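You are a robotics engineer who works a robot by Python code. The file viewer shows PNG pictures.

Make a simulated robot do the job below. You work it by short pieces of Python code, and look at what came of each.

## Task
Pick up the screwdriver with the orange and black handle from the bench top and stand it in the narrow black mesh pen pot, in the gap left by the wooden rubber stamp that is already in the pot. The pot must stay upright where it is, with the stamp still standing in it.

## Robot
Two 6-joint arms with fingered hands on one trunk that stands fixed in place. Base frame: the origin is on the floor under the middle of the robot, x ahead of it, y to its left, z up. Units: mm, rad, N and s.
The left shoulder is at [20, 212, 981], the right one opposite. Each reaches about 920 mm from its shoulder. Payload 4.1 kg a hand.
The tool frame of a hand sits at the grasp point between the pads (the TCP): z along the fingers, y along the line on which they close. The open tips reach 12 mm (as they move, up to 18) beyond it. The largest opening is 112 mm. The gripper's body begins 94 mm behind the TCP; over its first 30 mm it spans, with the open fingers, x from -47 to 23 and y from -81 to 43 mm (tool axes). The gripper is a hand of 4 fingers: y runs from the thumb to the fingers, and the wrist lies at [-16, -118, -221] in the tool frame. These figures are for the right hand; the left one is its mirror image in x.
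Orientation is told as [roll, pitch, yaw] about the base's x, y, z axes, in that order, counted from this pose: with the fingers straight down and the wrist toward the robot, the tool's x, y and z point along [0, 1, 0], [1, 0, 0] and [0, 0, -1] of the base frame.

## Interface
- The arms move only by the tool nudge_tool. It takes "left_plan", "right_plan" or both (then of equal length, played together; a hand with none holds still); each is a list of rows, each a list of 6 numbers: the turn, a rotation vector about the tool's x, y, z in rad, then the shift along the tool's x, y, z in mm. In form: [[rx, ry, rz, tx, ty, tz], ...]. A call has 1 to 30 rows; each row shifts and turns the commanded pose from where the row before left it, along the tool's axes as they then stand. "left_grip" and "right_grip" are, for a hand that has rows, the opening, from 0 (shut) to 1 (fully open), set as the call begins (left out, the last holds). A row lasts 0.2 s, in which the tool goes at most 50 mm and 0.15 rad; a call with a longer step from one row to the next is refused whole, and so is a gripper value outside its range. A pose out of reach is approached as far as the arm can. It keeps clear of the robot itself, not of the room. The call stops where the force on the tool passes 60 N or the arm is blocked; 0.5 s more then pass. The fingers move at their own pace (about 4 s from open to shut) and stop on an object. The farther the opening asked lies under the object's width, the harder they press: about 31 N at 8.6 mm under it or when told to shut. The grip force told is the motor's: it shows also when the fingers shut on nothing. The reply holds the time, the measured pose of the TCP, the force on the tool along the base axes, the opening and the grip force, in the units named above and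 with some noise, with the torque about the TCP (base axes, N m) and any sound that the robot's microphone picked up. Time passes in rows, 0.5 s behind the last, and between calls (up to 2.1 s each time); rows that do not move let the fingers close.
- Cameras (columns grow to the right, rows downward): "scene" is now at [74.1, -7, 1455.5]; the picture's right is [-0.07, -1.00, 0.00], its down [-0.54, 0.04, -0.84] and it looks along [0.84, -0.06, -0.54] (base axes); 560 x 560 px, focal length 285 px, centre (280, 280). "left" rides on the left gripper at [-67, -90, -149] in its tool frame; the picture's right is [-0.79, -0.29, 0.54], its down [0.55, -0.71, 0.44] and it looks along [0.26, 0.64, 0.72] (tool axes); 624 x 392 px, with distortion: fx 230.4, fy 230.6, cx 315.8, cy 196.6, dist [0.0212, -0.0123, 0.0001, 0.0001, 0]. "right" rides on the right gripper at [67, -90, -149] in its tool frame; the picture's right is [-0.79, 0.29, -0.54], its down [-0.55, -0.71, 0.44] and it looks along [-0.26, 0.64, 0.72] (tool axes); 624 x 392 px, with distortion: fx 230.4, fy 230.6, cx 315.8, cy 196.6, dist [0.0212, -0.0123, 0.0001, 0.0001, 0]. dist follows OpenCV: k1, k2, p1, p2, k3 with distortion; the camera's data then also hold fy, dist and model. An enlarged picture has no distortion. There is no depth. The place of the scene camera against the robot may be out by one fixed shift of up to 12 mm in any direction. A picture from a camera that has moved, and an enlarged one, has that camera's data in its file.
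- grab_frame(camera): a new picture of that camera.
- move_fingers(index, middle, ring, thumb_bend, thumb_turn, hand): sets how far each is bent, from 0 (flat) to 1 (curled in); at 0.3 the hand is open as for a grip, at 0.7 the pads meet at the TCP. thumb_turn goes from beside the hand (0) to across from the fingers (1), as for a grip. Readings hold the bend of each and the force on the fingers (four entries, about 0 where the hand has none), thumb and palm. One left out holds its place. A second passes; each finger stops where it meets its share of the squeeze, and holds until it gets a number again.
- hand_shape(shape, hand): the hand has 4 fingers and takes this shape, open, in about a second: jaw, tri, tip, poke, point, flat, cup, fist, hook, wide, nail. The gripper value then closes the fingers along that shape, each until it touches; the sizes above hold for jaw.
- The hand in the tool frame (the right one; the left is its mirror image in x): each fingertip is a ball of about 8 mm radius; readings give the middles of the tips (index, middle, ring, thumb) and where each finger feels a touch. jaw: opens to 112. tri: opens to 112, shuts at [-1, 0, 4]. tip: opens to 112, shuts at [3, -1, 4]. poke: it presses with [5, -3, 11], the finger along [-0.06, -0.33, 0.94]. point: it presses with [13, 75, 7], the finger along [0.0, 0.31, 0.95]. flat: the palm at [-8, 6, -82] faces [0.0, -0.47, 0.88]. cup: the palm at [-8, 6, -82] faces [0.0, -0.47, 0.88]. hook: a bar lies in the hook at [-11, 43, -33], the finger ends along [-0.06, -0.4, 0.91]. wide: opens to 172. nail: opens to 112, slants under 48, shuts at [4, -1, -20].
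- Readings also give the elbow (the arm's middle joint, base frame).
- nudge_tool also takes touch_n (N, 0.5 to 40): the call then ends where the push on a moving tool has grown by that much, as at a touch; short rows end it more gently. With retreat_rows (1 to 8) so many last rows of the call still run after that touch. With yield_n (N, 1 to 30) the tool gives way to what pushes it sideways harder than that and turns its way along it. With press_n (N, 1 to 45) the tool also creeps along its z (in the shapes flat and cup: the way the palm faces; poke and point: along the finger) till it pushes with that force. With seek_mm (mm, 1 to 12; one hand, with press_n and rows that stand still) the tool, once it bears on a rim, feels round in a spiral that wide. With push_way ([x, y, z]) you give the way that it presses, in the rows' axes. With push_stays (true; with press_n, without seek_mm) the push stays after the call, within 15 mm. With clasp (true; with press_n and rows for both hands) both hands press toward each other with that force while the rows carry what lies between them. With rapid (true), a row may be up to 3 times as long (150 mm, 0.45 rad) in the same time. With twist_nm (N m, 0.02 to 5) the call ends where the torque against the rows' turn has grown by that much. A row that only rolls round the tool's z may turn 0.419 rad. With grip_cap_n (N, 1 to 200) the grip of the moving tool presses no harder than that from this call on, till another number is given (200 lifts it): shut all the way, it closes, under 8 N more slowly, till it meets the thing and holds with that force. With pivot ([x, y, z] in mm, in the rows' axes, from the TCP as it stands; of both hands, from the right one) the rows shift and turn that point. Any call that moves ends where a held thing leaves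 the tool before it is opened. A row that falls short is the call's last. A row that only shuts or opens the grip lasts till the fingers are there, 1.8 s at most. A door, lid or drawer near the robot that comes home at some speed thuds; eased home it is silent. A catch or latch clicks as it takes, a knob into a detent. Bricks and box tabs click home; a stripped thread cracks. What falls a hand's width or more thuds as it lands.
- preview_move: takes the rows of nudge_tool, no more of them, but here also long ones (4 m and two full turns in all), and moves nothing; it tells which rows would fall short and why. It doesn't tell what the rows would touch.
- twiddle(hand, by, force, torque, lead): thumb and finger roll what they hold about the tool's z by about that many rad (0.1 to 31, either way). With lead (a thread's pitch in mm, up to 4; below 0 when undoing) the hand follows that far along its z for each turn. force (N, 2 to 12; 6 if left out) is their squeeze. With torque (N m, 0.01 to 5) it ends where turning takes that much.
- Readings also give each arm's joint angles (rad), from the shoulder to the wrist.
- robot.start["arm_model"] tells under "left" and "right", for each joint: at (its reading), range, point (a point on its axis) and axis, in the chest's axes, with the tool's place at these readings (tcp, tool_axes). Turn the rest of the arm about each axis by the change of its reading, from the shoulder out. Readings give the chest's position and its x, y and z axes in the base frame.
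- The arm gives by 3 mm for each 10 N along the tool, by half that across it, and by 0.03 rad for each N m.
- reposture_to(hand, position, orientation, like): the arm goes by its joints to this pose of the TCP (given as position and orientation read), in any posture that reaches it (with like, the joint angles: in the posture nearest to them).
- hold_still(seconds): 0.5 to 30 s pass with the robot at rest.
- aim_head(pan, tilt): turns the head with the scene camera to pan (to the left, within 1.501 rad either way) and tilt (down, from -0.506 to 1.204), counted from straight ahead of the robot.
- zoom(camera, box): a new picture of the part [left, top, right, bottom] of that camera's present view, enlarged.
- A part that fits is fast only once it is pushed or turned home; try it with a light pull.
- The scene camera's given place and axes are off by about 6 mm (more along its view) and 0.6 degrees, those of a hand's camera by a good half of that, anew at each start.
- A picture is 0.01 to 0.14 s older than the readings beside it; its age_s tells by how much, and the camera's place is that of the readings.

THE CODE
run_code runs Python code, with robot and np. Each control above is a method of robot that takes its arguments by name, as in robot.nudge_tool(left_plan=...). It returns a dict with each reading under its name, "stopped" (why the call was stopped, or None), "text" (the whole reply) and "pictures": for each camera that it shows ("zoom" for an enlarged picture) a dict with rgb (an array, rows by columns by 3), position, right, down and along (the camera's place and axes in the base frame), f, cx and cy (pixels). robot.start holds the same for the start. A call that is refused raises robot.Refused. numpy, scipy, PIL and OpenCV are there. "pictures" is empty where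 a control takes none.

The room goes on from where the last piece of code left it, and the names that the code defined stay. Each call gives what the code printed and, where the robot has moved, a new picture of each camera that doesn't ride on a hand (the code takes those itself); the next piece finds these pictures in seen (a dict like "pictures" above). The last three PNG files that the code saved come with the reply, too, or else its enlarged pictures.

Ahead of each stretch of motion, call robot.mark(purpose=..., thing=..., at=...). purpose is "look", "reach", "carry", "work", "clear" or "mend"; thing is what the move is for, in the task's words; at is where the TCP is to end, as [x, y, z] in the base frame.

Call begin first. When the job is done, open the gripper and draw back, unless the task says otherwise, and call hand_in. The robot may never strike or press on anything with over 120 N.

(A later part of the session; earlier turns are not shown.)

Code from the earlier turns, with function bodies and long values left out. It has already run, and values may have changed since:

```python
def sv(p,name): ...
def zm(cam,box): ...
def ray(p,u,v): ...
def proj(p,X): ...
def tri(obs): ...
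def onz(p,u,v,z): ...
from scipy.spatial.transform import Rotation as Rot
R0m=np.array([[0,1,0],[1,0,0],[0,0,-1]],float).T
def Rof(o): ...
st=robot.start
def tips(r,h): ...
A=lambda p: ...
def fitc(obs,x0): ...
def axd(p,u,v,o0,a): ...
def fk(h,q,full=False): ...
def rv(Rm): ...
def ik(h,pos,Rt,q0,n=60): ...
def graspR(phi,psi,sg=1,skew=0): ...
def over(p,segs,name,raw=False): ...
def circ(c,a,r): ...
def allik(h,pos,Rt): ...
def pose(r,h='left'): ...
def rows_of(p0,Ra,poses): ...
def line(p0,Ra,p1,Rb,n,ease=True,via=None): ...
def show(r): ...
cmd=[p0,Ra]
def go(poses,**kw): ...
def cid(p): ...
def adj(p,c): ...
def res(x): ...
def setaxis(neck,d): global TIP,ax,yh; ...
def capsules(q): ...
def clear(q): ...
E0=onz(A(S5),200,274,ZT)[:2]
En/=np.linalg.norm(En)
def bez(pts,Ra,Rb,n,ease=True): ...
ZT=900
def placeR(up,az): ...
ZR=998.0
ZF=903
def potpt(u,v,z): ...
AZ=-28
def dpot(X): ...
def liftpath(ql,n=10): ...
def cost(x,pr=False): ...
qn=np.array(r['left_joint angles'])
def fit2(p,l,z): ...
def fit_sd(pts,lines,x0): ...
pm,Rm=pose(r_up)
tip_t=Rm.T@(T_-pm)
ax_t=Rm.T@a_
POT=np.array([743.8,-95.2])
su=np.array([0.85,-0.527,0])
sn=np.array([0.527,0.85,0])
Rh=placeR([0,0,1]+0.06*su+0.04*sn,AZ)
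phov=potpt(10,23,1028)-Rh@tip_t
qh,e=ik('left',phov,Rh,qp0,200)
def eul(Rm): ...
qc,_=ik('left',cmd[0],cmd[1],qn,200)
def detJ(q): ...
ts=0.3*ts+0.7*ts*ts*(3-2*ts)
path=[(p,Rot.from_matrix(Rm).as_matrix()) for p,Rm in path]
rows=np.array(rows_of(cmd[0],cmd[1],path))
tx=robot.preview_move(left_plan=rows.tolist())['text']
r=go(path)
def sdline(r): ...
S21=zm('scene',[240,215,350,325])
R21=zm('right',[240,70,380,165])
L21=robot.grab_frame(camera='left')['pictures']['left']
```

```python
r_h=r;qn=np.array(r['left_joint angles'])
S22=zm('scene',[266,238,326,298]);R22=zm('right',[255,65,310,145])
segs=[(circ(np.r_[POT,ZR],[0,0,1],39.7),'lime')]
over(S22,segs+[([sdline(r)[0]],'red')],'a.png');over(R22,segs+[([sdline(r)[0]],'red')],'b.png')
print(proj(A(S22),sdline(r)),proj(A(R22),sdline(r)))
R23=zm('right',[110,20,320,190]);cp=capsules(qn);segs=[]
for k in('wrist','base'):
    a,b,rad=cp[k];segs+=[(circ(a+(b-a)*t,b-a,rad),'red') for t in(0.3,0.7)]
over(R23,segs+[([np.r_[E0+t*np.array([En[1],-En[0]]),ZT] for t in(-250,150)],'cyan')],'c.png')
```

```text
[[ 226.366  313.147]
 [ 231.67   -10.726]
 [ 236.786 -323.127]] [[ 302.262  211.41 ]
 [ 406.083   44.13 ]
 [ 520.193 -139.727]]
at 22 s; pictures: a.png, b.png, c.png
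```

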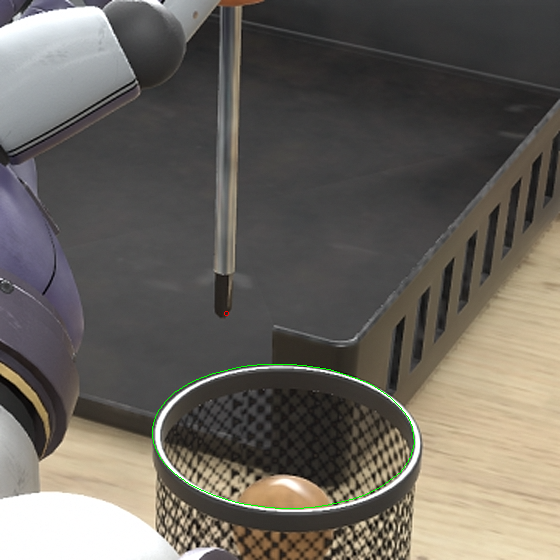

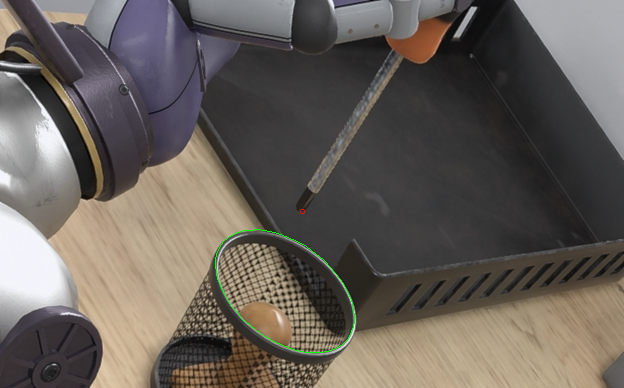

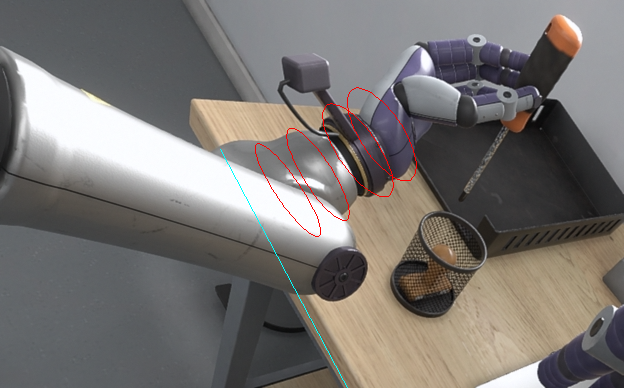

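```python
pm,Rm=pose(r_h)
def near(obs,X0,w=0.35):
    Am=np.eye(3)*w*w;b=X0*w*w
    for p,u,v in obs:
        o,d=ray(A(p),u,v);M=np.eye(3)-np.outer(d,d);Am=Am+M;b=b+M@o
    return np.linalg.solve(Am,b)
sl=sdline(r_h)
Tm=near([(S22,222.5,319),(R22,298.5,210)],sl[0]);Nm=near([(S22,230.5,-6),(R22,402,44)],sl[1])
print(Tm-sl[0],Nm-sl[1])
POT=np.array([743.3,-95.7])
tip_c=cmd[1].T@(Tm-cmd[0]);am=(Nm-Tm)/np.linalg.norm(Nm-Tm)
tip_t=Rm.T@(Tm-pm);ax_t=Rm.T@am
def uv(X): w=np.array(X)-np.r_[POT,0];return np.array([w@su,w@sn,w[2]])
print(uv(Tm),am@su,am@sn)
def tp_pose(u,v,z,lu,ln):
    Rb=placeR([0,0,1]+lu*su+ln*sn,AZ);return potpt(u,v,z)-Rb@tip_c,Rb
u0,v0,z0=uv(Tm);path=[];q=qn
for t in np.linspace(0,1,12)[1:]:
    k=min(1,t*2);z=z0+(916-z0)*t;lu=am@su+(0.06-am@su)*t;ln=am@sn+(0.06-am@sn)*t
    path.append(tp_pose(u0+(10-u0)*k,v0+(22.5-v0)*k,z,lu,ln));q,e=ik('left',*path[-1],q);cl=clear(q)
    print(path[-1][0],round(z),round(e,2),min(v[0] for v in cl.values()),min(v[1] for v in cl.values()))
tx=robot.preview_move(left_plan=rows_of(cmd[0],cmd[1],path+[tp_pose(10,22,898,.06,.08)]))['text'];print(tx);assert tx.startswith('every row')
robot.mark(purpose='carry',thing='screwdriver with the orange and black handle',at=[float(v) for v in tp_pose(10,22,ZF,.06,.08)[0]])
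r=go(path,touch_n=2.5)
S24=zm('scene',[250,225,350,325]);R24=zm('right',[235,75,335,170])
segs=[(circ(np.r_[POT,ZR],[0,0,1],39.7),'lime'),([sdline(r)[0]],'red'),([sdline(r)[1]],'red')]
over(S24,segs,'a.png');over(R24,segs,'b.png');L24=robot.grab_frame(camera='left')['pictures']['left'];sv(L24,'c.png');print([uv(x) for x in sdline(r)])
```

```text
[-0.565  1.475 -0.996] [-1.018  0.882 -0.801]
[   8.168   26.171 1027.673] 0.05934354450039374 0.02962554925832339
[ 771.194  -72.574 1159.244] 1018 0.09 71 107
[ 771.338  -72.989 1149.067] 1007 0.09 62 98
[ 771.482  -73.404 1138.888] 997 0.09 54 89
[ 771.625  -73.819 1128.709] 987 0.09 46 80
[ 771.769  -74.234 1118.529] 977 0.09 38 71
[ 771.946  -74.277 1108.347] 967 0.09 31 62
[ 772.158  -73.95  1098.165] 957 0.09 25 54
[ 772.37   -73.622 1087.981] 946 0.09 19 46
[ 772.581  -73.295 1077.796] 936 0.09 15 39
[ 772.793  -72.967 1067.61 ] 926 0.09 13 32
[ 773.004  -72.64  1057.424] 916 0.09 12 22
every row is in reach
left fingertips at the last pose, as now bent (base frame): [[790.0, -60.0, 1047.0], [794.0, -70.0, 1031.0], [793.0, -77.0, 1013.0], [756.0, -83.0, 1044.0]]
stopped None
time 26.5
left_position [773.6, -71.6, 1057.9]
left_orientation [-2.101, 0.08, 0.5]
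left_wrist_force [0.3, 0.1, -1.1]
left_torque [-0.05, 0.02, -0.02]
left_gripper_width 22.3
left_grip_force 22.1
left_bend [0.63, 0.63, 0.65, 0.6, 1.0]
left_finger forces [8.9, 6.5, 3.7, 0.1, 20.6, 0.0]
left_fingertips [[-8.4, 18.0, 3.5], [10.5, 18.3, 4.0], [30.2, 15.2, 0.0], [1.0, -22.2, 2.4]]
left_joint angles [-0.391, 1.229, 0.0, 1.216, -0.038, -1.108, 1.658]
left_touch [[-7.0, 14.1, 6.9], [10.2, 13.0, 4.7], [28.9, 11.3, -1.2], [-0.7, -16.2, 4.3]]
left joints allow a turn about the tool's z of [0.873, -1.047]
err [0.596 1.04  0.476] [ 0.002 -0.004  0.001]
c.png (392, 624, 3) {'position': array([ 614.4,   26.1, 1047.8]), 'right': array([-0.154, -0.158,  0.975]), 'down': array([-0.324, -0.925, -0.201]), 'along': array([ 0.934, -0.346,  0.091]), 'f': 230.4, 'cx': 315.8, 'cy': 196.6, 'fy': 230.6, 'dist': array([ 0.021, -0.012,  0.   ,  0.   ,  0.   ]), 'model': 'radial', 'age_s': 0.046}
[array([ 11.048,  22.739, 915.782]), array([  16.981,   28.512, 1018.951]), array([  22.053,   33.449, 1107.167])]
at 27 s; pictures: scene, a.png, b.png, c.png
```

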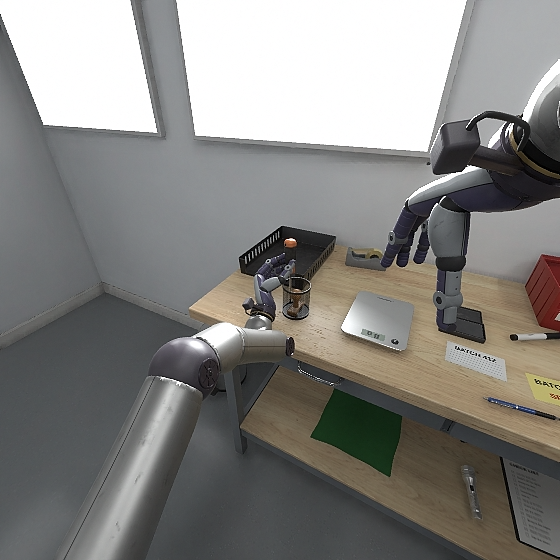

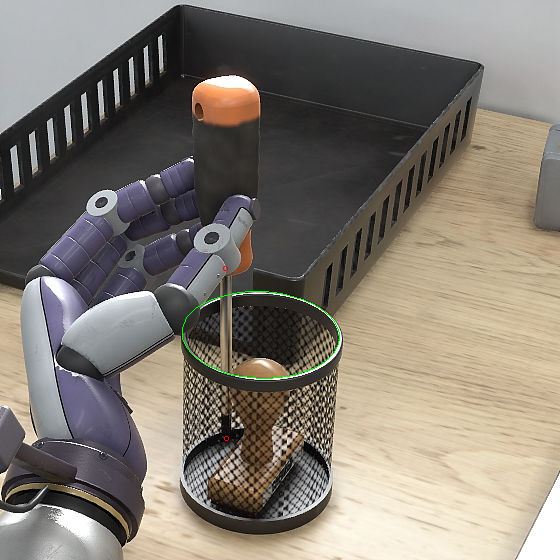

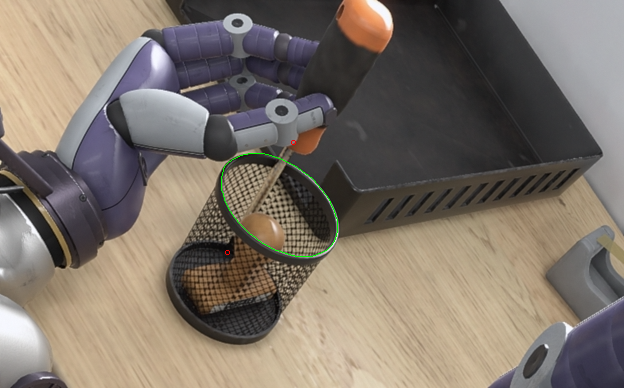

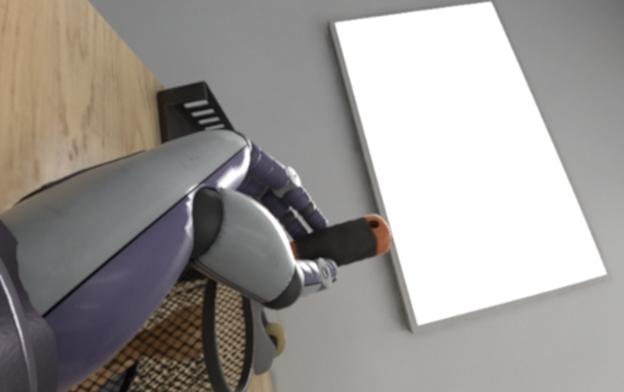

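```python
zs=[913.5,911,908.5,906.5,905,904,903,902,901,900,899,898,897]
path=[]
for i,z in enumerate(zs):
    k=min(1,(i+1)/5);path.append(tp_pose(10+(8.5-10)*k,22.5+(21-22.5)*k,z,0.06+(0.055-0.06)*k,0.06+(0.098-0.06)*k))
r=go(path,touch_n=1.6)
S25=zm('scene',[250,225,350,325]);R25=zm('right',[235,75,335,170])
segs=[(circ(np.r_[POT,ZR],[0,0,1],39.7),'lime'),([sdline(r)[0]],'red'),([sdline(r)[1]],'red')]
over(S25,segs,'a.png');over(R25,segs,'b.png');L25=robot.grab_frame(camera='left')['pictures']['left'];sv(L25,'c.png');print([uv(x) for x in sdline(r)])
```

```text
stopped stopped in row 10 (left hand): the force on the tool changed by as much as was asked; the commanded pose now lies on the row's line, as far along as the tool got
time 29.1
left_position [773.3, -67.8, 1045.4]
left_orientation [-2.124, 0.115, 0.5]
left_wrist_force [-0.1, -0.4, 0.1]
left_torque [0.0, 0.0, -0.02]
left_gripper_width 22.3
left_grip_force 21.9
left_bend [0.63, 0.63, 0.65, 0.6, 1.0]
left_finger forces [9.0, 6.3, 3.6, 0.0, 20.5, 0.1]
left_fingertips [[-8.4, 18.0, 3.5], [10.5, 18.3, 4.0], [30.2, 15.2, 0.0], [-0.7, -22.0, 2.5]]
left_joint angles [-0.386, 1.25, 0.0, 1.22, -0.028, -1.131, 1.693]
left_touch [[-7.7, 13.6, 6.2], [9.6, 12.6, 4.7], [28.9, 9.7, -1.3], [-0.7, -15.8, 4.0]]
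left joints allow a turn about the tool's z of [0.873, -1.047]
stopped in row 10 (left hand) the force on the tool changed by as much as was asked; the commanded pose now lies on the row's line, as far along as the tool got
err [0.171 0.408 7.545] [0.    0.    0.003]
c.png (392, 624, 3) {'position': array([ 615.7,   29.6, 1034.2]), 'right': array([-0.136, -0.12 ,  0.983]), 'down': array([-0.327, -0.931, -0.159]), 'along': array([ 0.935, -0.344,  0.087]), 'f': 230.4, 'cx': 315.8, 'cy': 196.6, 'fy': 230.6, 'dist': array([ 0.021, -0.012,  0.   ,  0.   ,  0.   ]), 'model': 'radial', 'age_s': 0.026}
[array([  9.204,  19.888, 903.973]), array([  14.845,   29.975, 1006.826]), array([  19.669,   38.6  , 1094.773])]
at 29 s; pictures: scene, a.png, b.png, c.png
```

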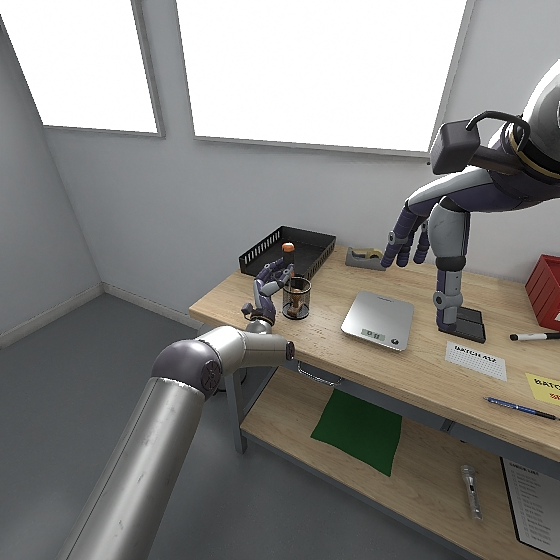

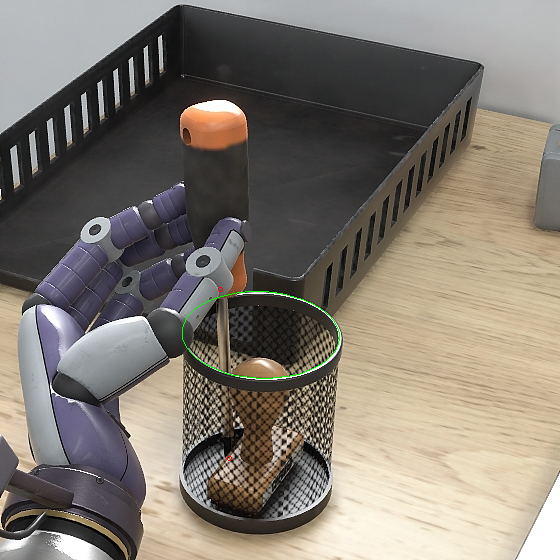

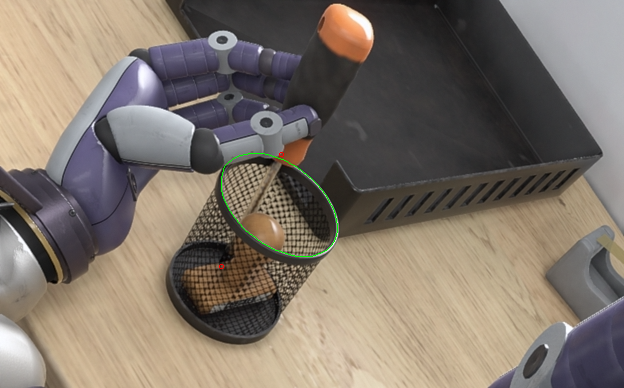

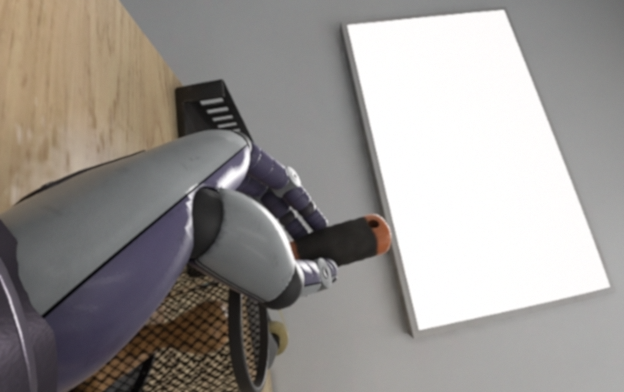

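```python
back=-cmd[1][:,2].copy();back[2]=0;back/=np.linalg.norm(back);print(back,cmd[1])
pend=cmd[0]+back*130+[-45,0,85]
robot.mark(purpose='clear',thing='screwdriver with the orange and black handle',at=[float(v) for v in pend])
r=go([(cmd[0],cmd[1])]*3,left_grip=0.62)
S26=zm('scene',[250,225,350,325]);R26=zm('right',[235,75,335,170])
over(S26,segs,'a.png');over(R26,segs,'b.png');L26=robot.grab_frame(camera='left')['pictures']['left'];sv(L26,'c.png')
```

```text
[-0.54   0.842  0.   ] [[ 0.166  0.872  0.461]
 [-0.508  0.476 -0.718]
 [-0.845 -0.115  0.522]]
stopped None
time 31.0
left_position [773.3, -67.8, 1045.3]
left_orientation [-2.124, 0.113, 0.5]
left_wrist_force [-0.2, -0.4, -0.4]
left_torque [-0.02, 0.01, -0.02]
left_gripper_width 68.5
left_grip_force 0.1
left_bend [0.45, 0.45, 0.45, 0.46, 1.0]
left_finger forces [0.0, 0.0, 0.0, 0.1, 0.0, 0.1]
left_fingertips [[-9.5, 41.9, 5.1], [11.2, 42.0, 4.0], [32.0, 42.7, -0.3], [-0.2, -43.1, 3.5]]
left_joint angles [-0.386, 1.25, 0.0, 1.22, -0.028, -1.131, 1.693]
left_mean force [0.0, -0.11, 0.41]
right_mean force [0.01, -0.01, -0.06]
left joints allow a turn about the tool's z of [0.873, -1.047]
err [ 0.   0.  -0.1] [ 0.001 -0.002 -0.   ]
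c.png (392, 624, 3) {'position': array([ 615.7,   29.7, 1034.1]), 'right': array([-0.136, -0.121,  0.983]), 'down': array([-0.327, -0.931, -0.16 ]), 'along': array([ 0.935, -0.344,  0.087]), 'f': 230.4, 'cx': 315.8, 'cy': 196.6, 'fy': 230.6, 'dist': array([ 0.021, -0.012,  0.   ,  0.   ,  0.   ]), 'model': 'radial', 'age_s': 0.017}
at 31 s; pictures: scene, a.png, b.png, c.png
```

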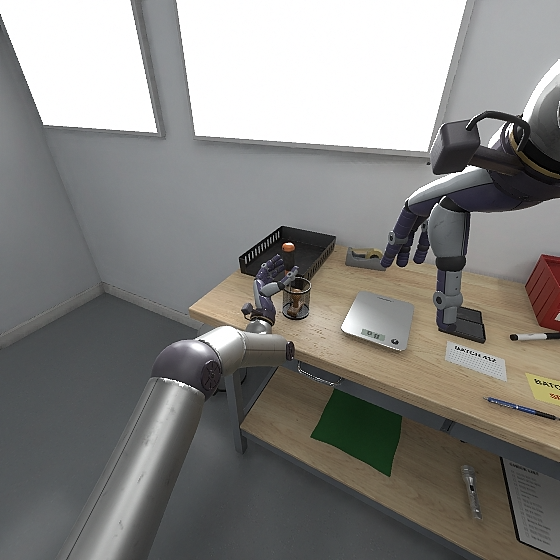

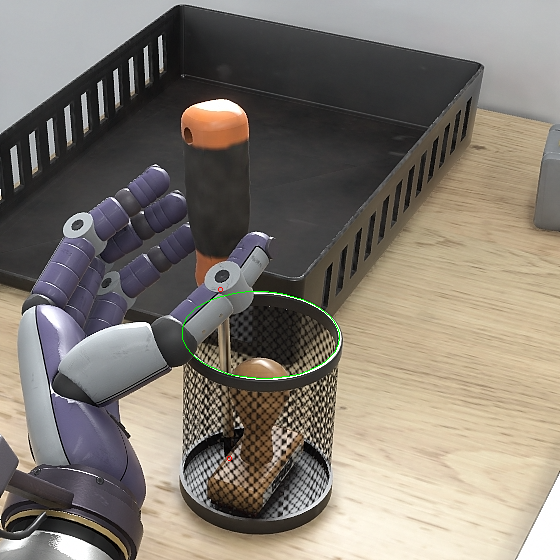

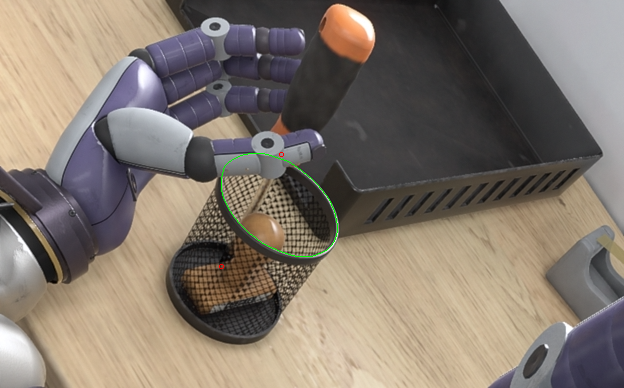

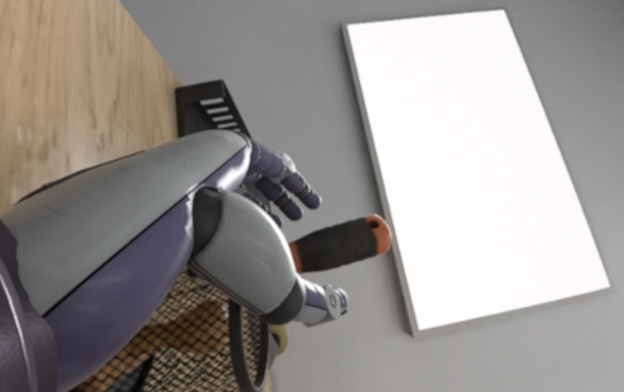

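```python
path=line(cmd[0],cmd[1],pend,cmd[1],11,via=cmd[0]+back*80+[0,0,42])
q=np.array(r['left_joint angles'])
for p,Rb in path:
    q,e=ik('left',p,Rb,q);cl=clear(q);print(p,round(e,2),min(v[0] for v in cl.values()),min(v[1] for v in cl.values()))
tx=robot.preview_move(left_plan=rows_of(cmd[0],cmd[1],path))['text'];print(tx);assert tx.startswith('every row')
r=go(path,left_grip=1.0)
S27=zm('scene',[250,225,350,325])
r2=robot.hold_still(seconds=2);print([k for k in r2 if k not in st])
S28=zm('scene',[250,225,350,325]);R28=zm('right',[235,75,335,170])
over(S28,segs[:1],'a.png');over(R28,segs[:1],'b.png');L28=robot.grab_frame(camera='left')['pictures']['left'];sv(L28,'c.png')
def orange(p):
    a=np.asarray(p['rgb']).astype(int)[80:160,160:280];m=(a[...,0]>170)&(a[...,0]-a[...,2]>80);return np.argwhere(m).mean(0)
print(orange(S26),orange(S27),orange(S28))
```

```text
[ 771.271  -64.678 1047.357] 0.04 13 15
[ 765.548  -56.258 1052.728] 0.0 23 22
[ 756.559  -44.06  1060.769] 0.0 39 34
[ 744.722  -29.617 1070.734] 0.0 56 49
[ 730.584  -14.346 1081.875] 0.0 75 67
[ 714.913    0.53  1093.434] 0.0 96 85
[ 698.75    14.026 1104.645] 0.0 116 103
[ 683.402   25.39  1114.732] 0.0 134 119
[ 670.4     34.07  1122.912] 0.0 150 130
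[ 661.406   39.622 1128.398] 0.15 160 138
[ 658.067   41.595 1130.4  ] 0.02 164 141
every row is in reach
left fingertips at the last pose, as now bent (base frame): [[695.0, 64.0, 1136.0], [698.0, 54.0, 1118.0], [701.0, 47.0, 1098.0], [622.0, 20.0, 1136.0]]
stopped None
time 33.7
left_position [657.3, 42.2, 1129.4]
left_orientation [-2.124, 0.115, 0.502]
left_wrist_force [0.1, -0.5, -0.3]
left_torque [0.03, 0.0, -0.02]
left_gripper_width 107.0
left_grip_force 0.1
left_bend [0.3, 0.3, 0.3, 0.33, 0.98]
left_finger forces [0.0, 0.0, 0.1, 0.1, 0.0, 0.0]
left_fingertips [[-12.1, 63.4, 4.6], [10.9, 62.5, 4.1], [34.3, 64.5, 0.1], [0.5, -63.4, 2.3]]
left_joint angles [-0.328, 0.768, 0.0, 1.948, -0.084, -1.379, 1.71]
left joints allow a turn about the tool's z of [1.222, -1.047]
err [-0.767  0.605 -1.   ] [-0.    -0.     0.002]
['left_mean force', 'right_mean force']
c.png (392, 624, 3) {'position': array([ 499.5,  139.9, 1118.2]), 'right': array([-0.135, -0.121,  0.983]), 'down': array([-0.326, -0.932, -0.16 ]), 'along': array([ 0.936, -0.342,  0.086]), 'f': 230.4, 'cx': 315.8, 'cy': 196.6, 'fy': 230.6, 'dist': array([ 0.021, -0.012,  0.   ,  0.   ,  0.   ]), 'model': 'radial', 'age_s': 0.032}
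[45.939 54.969] [45.226 56.239] [45.271 56.26 ]
at 36 s; pictures: scene, a.png, b.png, c.png
```

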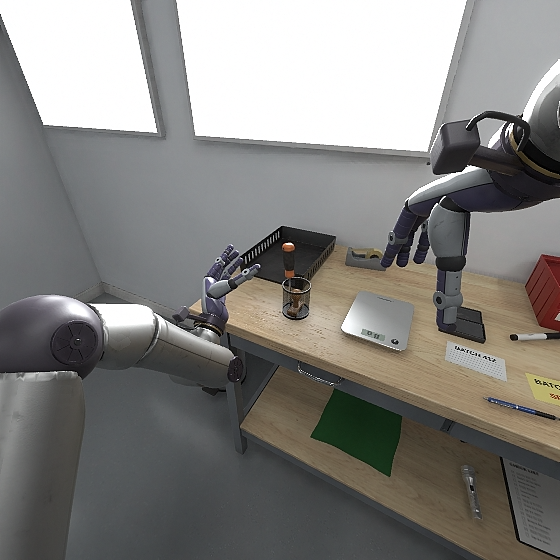

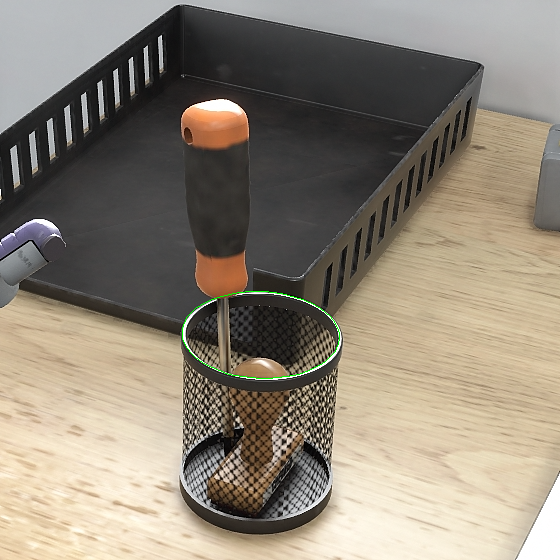

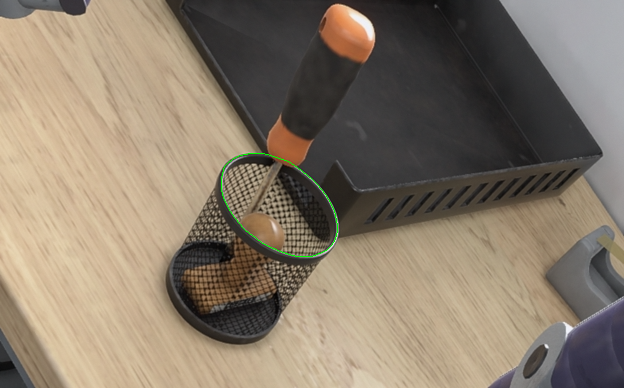

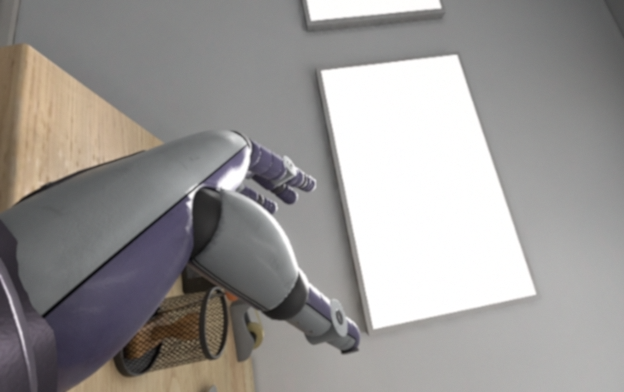

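Request:
hand_in()

```text
Handed in.
```

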